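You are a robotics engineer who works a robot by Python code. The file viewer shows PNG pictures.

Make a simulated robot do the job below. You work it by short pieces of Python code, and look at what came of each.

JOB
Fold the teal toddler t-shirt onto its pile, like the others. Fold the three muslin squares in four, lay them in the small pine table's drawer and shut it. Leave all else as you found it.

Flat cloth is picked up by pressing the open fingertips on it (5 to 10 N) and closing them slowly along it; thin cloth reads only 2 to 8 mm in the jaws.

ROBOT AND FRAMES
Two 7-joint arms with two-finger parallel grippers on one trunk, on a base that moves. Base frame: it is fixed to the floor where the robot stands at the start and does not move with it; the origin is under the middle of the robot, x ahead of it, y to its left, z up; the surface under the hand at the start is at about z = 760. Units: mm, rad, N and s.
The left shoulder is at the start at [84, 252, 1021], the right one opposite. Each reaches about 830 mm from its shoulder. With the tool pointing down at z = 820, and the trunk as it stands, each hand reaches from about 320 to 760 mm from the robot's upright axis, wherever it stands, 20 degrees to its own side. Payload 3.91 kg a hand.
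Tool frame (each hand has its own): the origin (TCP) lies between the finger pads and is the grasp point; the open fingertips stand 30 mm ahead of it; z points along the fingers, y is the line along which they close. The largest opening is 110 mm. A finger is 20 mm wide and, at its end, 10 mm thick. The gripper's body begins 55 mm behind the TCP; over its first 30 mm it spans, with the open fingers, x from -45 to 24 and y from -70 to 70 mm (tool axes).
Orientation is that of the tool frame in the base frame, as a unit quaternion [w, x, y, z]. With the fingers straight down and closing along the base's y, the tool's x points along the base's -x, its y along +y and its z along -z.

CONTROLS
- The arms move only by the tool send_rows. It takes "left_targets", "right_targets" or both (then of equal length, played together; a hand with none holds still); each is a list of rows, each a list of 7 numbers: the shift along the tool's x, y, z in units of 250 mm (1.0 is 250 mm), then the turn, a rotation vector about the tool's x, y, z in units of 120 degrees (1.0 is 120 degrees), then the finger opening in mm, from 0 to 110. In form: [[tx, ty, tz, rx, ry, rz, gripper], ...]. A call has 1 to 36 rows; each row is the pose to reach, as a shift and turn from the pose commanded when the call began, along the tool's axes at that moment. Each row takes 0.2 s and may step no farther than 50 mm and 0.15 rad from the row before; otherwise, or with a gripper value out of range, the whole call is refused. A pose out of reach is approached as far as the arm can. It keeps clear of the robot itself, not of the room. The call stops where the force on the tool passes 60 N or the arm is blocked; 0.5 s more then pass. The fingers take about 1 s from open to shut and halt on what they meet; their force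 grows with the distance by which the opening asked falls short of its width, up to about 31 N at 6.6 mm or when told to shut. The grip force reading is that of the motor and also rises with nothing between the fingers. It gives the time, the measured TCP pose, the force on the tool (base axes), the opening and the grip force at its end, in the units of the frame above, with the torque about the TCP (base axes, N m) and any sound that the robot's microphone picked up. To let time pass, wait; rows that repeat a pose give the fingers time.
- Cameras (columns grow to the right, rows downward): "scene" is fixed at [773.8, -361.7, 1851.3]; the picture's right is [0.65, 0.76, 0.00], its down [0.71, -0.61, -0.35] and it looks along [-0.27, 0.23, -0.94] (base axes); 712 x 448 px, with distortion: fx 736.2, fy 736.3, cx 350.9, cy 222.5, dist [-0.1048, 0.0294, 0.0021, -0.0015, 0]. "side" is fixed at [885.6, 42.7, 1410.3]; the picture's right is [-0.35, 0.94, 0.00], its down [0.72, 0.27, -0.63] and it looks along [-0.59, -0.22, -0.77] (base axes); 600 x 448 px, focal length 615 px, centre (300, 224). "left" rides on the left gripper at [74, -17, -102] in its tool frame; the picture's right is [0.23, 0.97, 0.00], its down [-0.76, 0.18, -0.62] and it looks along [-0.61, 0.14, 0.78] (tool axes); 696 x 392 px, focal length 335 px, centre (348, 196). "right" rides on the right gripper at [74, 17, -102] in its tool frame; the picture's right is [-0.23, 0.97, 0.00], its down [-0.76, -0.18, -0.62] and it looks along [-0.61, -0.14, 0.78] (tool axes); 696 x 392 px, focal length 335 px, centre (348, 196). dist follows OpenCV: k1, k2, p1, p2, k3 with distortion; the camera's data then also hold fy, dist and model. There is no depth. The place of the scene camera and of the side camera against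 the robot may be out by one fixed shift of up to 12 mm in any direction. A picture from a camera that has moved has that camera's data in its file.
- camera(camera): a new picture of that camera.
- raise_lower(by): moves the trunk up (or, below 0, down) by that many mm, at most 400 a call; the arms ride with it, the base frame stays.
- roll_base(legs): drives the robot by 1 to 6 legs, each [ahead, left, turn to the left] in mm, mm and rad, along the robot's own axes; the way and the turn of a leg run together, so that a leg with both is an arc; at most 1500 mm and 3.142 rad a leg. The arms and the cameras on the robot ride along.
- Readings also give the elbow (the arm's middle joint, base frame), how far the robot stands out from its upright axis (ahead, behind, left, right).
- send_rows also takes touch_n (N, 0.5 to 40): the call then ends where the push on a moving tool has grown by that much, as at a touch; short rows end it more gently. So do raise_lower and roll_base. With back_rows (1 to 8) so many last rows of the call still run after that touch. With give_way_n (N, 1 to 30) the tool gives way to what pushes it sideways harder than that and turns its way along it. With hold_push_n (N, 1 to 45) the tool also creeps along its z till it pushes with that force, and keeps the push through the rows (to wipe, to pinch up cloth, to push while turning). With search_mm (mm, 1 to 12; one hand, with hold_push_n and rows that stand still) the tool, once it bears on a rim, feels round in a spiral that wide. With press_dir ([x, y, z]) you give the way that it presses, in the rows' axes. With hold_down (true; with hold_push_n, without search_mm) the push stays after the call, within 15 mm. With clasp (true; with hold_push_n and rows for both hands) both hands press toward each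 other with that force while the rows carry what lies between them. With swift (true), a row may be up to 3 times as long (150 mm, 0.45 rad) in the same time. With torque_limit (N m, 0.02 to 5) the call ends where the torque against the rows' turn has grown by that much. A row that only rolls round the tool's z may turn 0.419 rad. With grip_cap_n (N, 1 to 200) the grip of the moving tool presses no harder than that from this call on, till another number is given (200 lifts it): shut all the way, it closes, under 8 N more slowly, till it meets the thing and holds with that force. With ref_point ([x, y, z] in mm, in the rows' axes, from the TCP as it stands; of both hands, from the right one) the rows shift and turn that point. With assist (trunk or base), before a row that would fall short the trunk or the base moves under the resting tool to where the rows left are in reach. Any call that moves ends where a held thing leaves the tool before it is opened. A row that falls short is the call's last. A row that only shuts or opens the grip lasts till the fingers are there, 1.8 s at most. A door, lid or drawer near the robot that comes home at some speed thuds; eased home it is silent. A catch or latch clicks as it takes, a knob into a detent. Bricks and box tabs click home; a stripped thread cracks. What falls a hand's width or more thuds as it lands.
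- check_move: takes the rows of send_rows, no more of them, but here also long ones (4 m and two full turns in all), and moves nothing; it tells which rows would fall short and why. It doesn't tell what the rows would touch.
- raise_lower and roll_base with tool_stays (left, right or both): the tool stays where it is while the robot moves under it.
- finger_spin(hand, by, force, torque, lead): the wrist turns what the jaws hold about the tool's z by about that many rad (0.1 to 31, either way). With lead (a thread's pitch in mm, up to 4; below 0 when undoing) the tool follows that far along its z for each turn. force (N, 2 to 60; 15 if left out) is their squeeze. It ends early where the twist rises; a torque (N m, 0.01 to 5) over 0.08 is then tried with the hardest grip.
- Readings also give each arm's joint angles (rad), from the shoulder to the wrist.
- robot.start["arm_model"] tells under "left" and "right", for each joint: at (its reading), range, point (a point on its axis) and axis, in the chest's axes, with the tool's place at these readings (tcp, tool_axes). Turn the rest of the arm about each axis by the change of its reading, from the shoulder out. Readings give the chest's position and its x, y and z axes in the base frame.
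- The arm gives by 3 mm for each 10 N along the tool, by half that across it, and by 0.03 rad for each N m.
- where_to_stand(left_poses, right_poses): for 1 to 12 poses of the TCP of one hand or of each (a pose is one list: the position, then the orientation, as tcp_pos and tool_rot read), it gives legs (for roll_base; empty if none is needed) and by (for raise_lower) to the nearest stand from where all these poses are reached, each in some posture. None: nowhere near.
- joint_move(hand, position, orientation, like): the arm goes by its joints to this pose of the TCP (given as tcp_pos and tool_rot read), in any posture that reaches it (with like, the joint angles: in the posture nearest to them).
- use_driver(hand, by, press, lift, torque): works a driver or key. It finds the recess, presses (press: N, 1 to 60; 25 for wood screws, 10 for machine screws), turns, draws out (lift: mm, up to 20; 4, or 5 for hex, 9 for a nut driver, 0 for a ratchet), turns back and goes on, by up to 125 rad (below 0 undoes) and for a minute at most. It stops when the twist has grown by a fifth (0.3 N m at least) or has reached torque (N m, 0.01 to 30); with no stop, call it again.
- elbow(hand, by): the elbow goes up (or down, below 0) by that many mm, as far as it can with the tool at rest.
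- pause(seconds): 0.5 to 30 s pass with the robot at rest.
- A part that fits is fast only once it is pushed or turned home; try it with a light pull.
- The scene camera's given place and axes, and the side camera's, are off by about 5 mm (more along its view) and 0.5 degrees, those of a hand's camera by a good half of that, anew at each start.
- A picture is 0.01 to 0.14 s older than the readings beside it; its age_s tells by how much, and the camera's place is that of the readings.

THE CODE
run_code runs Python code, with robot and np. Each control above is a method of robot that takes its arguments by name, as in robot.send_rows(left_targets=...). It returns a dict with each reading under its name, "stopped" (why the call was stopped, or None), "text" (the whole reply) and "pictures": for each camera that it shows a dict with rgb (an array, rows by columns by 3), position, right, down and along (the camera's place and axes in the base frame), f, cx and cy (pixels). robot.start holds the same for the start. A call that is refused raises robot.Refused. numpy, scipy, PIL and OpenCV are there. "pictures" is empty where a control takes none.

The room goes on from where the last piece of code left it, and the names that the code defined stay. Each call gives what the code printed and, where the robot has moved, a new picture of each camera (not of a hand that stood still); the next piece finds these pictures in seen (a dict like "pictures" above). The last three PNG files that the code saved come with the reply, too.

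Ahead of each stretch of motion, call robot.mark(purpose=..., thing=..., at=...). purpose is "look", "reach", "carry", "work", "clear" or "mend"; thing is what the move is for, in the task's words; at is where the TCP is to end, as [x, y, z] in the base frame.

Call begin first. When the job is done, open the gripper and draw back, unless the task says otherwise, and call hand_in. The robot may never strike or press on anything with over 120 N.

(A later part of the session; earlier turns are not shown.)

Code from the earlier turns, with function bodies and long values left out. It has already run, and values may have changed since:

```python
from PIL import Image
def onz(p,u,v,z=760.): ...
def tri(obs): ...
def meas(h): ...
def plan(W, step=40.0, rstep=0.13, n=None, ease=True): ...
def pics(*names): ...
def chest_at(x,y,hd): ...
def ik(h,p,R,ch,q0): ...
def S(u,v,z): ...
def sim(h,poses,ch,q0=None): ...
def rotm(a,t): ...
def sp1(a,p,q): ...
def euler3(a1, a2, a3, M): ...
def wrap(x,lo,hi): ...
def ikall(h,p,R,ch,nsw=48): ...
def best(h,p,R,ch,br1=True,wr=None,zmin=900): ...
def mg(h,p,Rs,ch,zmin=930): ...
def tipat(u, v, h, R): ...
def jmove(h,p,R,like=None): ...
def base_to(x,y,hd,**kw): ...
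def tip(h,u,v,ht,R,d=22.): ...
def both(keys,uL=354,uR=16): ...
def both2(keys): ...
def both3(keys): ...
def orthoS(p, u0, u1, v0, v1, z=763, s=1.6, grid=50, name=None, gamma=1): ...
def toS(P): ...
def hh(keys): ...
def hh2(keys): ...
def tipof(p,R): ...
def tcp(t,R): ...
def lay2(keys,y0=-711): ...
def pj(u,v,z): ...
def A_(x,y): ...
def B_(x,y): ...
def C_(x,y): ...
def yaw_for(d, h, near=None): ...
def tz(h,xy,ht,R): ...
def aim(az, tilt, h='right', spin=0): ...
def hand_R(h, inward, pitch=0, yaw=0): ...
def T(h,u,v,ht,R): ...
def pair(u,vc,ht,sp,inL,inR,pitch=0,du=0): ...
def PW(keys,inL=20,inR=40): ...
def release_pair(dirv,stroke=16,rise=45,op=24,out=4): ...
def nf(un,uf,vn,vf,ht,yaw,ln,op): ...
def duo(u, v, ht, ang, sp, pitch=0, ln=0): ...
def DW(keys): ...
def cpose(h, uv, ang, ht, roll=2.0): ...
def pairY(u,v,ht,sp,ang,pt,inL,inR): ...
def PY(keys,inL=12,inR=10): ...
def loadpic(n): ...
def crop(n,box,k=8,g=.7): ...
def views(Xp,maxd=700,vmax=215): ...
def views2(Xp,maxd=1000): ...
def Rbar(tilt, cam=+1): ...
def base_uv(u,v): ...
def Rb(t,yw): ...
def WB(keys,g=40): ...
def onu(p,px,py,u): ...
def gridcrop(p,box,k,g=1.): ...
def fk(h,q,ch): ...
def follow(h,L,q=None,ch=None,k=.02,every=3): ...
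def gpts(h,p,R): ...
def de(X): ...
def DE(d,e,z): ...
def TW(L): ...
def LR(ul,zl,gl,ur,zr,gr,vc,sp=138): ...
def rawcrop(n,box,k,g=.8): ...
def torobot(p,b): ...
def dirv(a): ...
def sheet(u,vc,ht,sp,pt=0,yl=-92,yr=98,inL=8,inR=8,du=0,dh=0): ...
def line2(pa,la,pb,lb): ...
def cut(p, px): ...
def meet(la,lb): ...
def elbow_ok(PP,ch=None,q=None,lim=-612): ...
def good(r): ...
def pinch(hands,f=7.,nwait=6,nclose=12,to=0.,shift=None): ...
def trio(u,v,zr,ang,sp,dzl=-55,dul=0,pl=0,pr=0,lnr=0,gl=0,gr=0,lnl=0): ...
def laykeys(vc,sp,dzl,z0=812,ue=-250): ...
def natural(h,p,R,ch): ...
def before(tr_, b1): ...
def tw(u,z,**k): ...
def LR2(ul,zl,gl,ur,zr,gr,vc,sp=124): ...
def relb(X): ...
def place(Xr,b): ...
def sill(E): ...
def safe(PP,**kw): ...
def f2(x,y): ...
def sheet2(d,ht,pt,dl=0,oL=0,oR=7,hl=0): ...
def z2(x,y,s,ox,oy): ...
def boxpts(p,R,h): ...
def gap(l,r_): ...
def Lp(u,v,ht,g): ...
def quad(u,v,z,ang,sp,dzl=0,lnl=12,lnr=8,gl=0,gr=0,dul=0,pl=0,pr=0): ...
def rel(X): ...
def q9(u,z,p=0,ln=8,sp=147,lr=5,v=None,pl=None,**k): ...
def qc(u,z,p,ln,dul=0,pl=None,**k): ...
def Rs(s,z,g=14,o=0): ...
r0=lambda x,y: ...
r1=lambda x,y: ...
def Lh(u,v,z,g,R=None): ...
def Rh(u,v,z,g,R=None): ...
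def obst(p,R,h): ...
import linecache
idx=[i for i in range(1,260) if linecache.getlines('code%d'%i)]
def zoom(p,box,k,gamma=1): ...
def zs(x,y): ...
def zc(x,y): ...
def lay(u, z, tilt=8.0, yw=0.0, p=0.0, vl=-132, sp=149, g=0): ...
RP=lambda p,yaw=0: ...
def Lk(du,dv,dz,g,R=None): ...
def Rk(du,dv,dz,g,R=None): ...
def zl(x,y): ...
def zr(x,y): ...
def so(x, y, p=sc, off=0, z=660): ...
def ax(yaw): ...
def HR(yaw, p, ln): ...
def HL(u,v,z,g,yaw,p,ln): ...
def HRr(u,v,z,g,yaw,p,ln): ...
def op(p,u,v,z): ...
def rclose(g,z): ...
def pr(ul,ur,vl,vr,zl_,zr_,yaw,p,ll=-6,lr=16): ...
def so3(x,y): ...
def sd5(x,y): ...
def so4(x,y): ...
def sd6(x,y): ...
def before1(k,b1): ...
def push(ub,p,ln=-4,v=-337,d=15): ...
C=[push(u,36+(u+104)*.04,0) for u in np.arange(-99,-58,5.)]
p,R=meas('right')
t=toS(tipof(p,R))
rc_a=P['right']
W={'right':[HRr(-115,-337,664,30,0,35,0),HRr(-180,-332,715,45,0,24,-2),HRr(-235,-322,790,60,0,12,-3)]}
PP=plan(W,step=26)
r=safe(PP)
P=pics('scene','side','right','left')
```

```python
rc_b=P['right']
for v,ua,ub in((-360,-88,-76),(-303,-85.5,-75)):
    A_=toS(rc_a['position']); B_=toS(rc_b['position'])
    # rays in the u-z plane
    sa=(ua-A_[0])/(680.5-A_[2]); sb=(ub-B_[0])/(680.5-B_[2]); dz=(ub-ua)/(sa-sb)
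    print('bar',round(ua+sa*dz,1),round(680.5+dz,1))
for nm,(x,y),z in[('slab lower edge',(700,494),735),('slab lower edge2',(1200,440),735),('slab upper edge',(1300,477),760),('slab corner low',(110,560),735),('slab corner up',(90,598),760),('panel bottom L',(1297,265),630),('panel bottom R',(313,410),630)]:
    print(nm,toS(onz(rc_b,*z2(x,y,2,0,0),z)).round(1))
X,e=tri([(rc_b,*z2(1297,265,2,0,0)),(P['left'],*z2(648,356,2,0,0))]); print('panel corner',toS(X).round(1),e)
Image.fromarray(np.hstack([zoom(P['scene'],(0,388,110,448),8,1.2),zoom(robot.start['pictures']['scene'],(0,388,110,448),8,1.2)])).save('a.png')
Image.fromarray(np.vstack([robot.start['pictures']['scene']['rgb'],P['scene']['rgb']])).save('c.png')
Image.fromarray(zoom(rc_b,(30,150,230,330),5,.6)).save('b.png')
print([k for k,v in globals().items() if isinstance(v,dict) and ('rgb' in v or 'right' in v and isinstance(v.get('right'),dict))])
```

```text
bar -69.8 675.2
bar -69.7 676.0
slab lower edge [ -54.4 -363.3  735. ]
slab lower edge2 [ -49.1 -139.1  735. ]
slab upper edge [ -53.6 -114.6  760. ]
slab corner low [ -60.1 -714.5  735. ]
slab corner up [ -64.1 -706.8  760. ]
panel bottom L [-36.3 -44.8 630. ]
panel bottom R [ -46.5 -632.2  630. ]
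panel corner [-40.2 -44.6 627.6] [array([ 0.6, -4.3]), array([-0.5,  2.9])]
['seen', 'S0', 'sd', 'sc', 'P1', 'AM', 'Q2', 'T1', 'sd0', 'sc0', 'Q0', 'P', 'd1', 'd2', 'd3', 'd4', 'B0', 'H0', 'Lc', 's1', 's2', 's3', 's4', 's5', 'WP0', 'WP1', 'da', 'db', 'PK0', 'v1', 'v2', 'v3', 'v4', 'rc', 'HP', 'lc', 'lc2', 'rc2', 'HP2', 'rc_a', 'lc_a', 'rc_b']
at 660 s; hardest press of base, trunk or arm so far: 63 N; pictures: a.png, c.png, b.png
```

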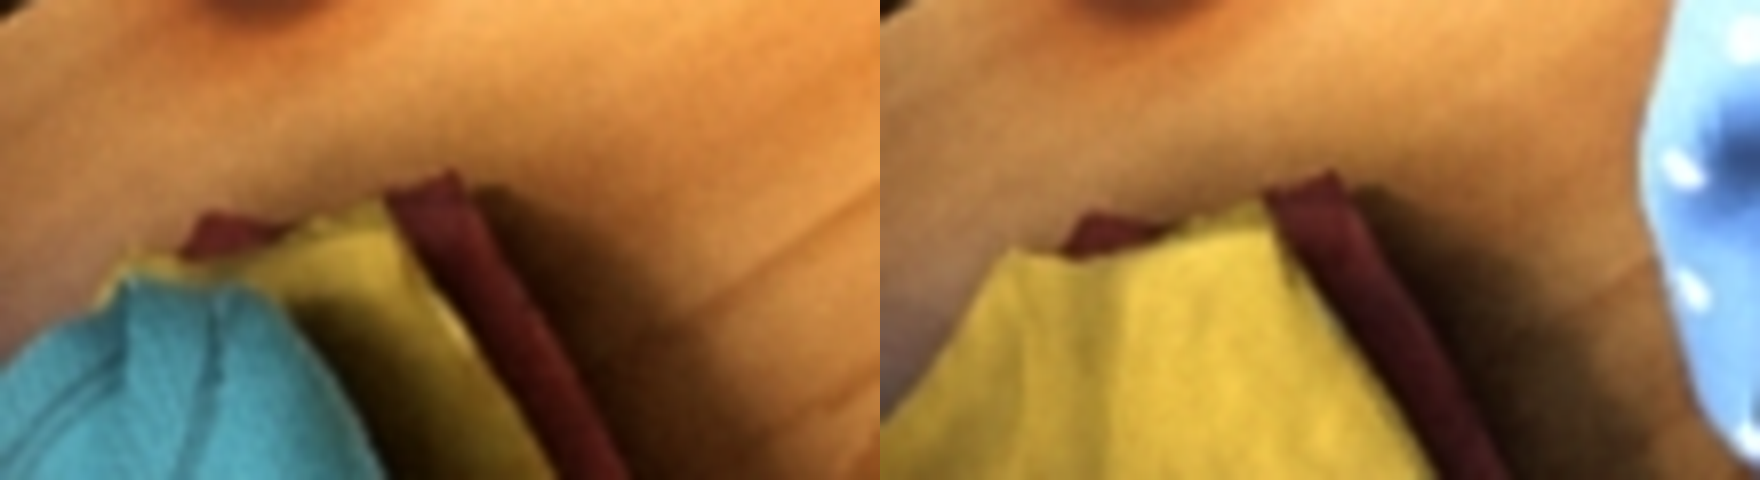

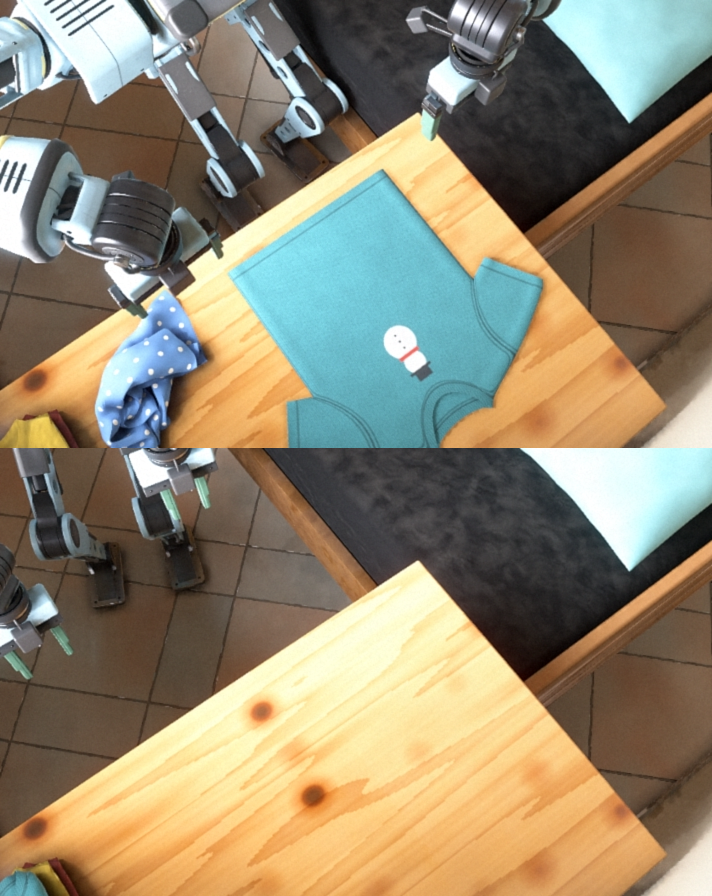

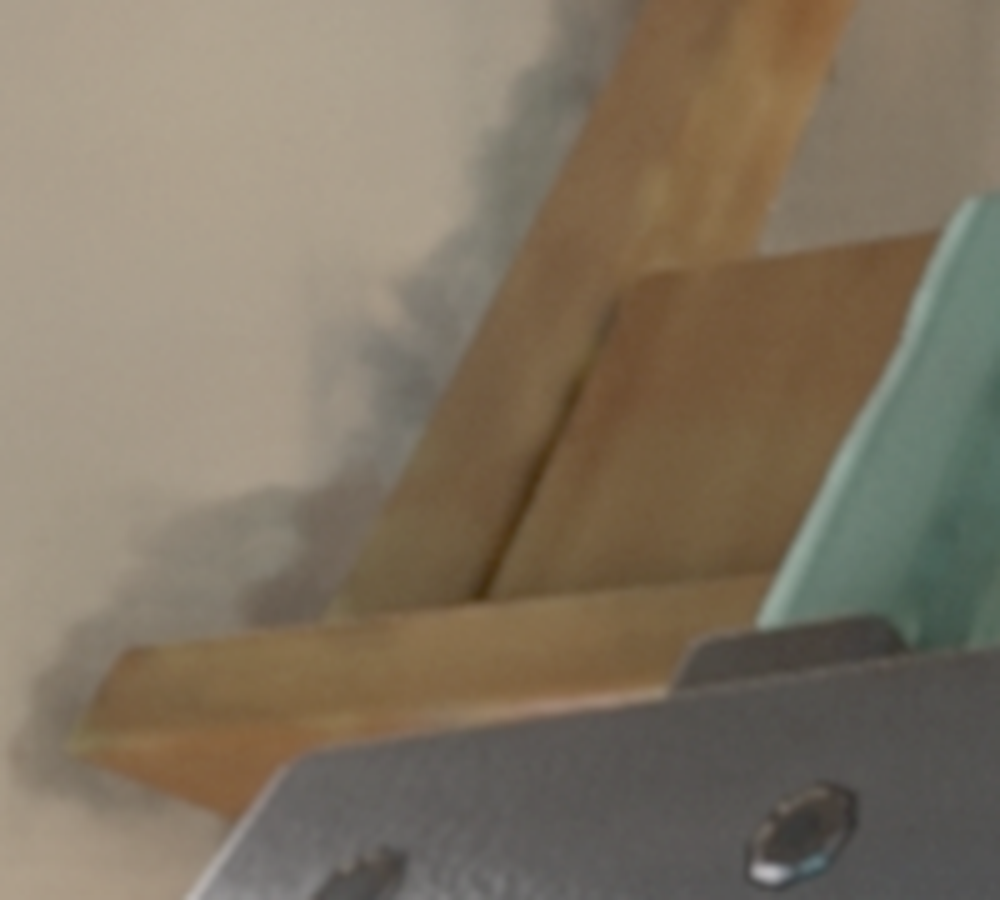

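Request:
hand_in()

```text
Handed in.
```

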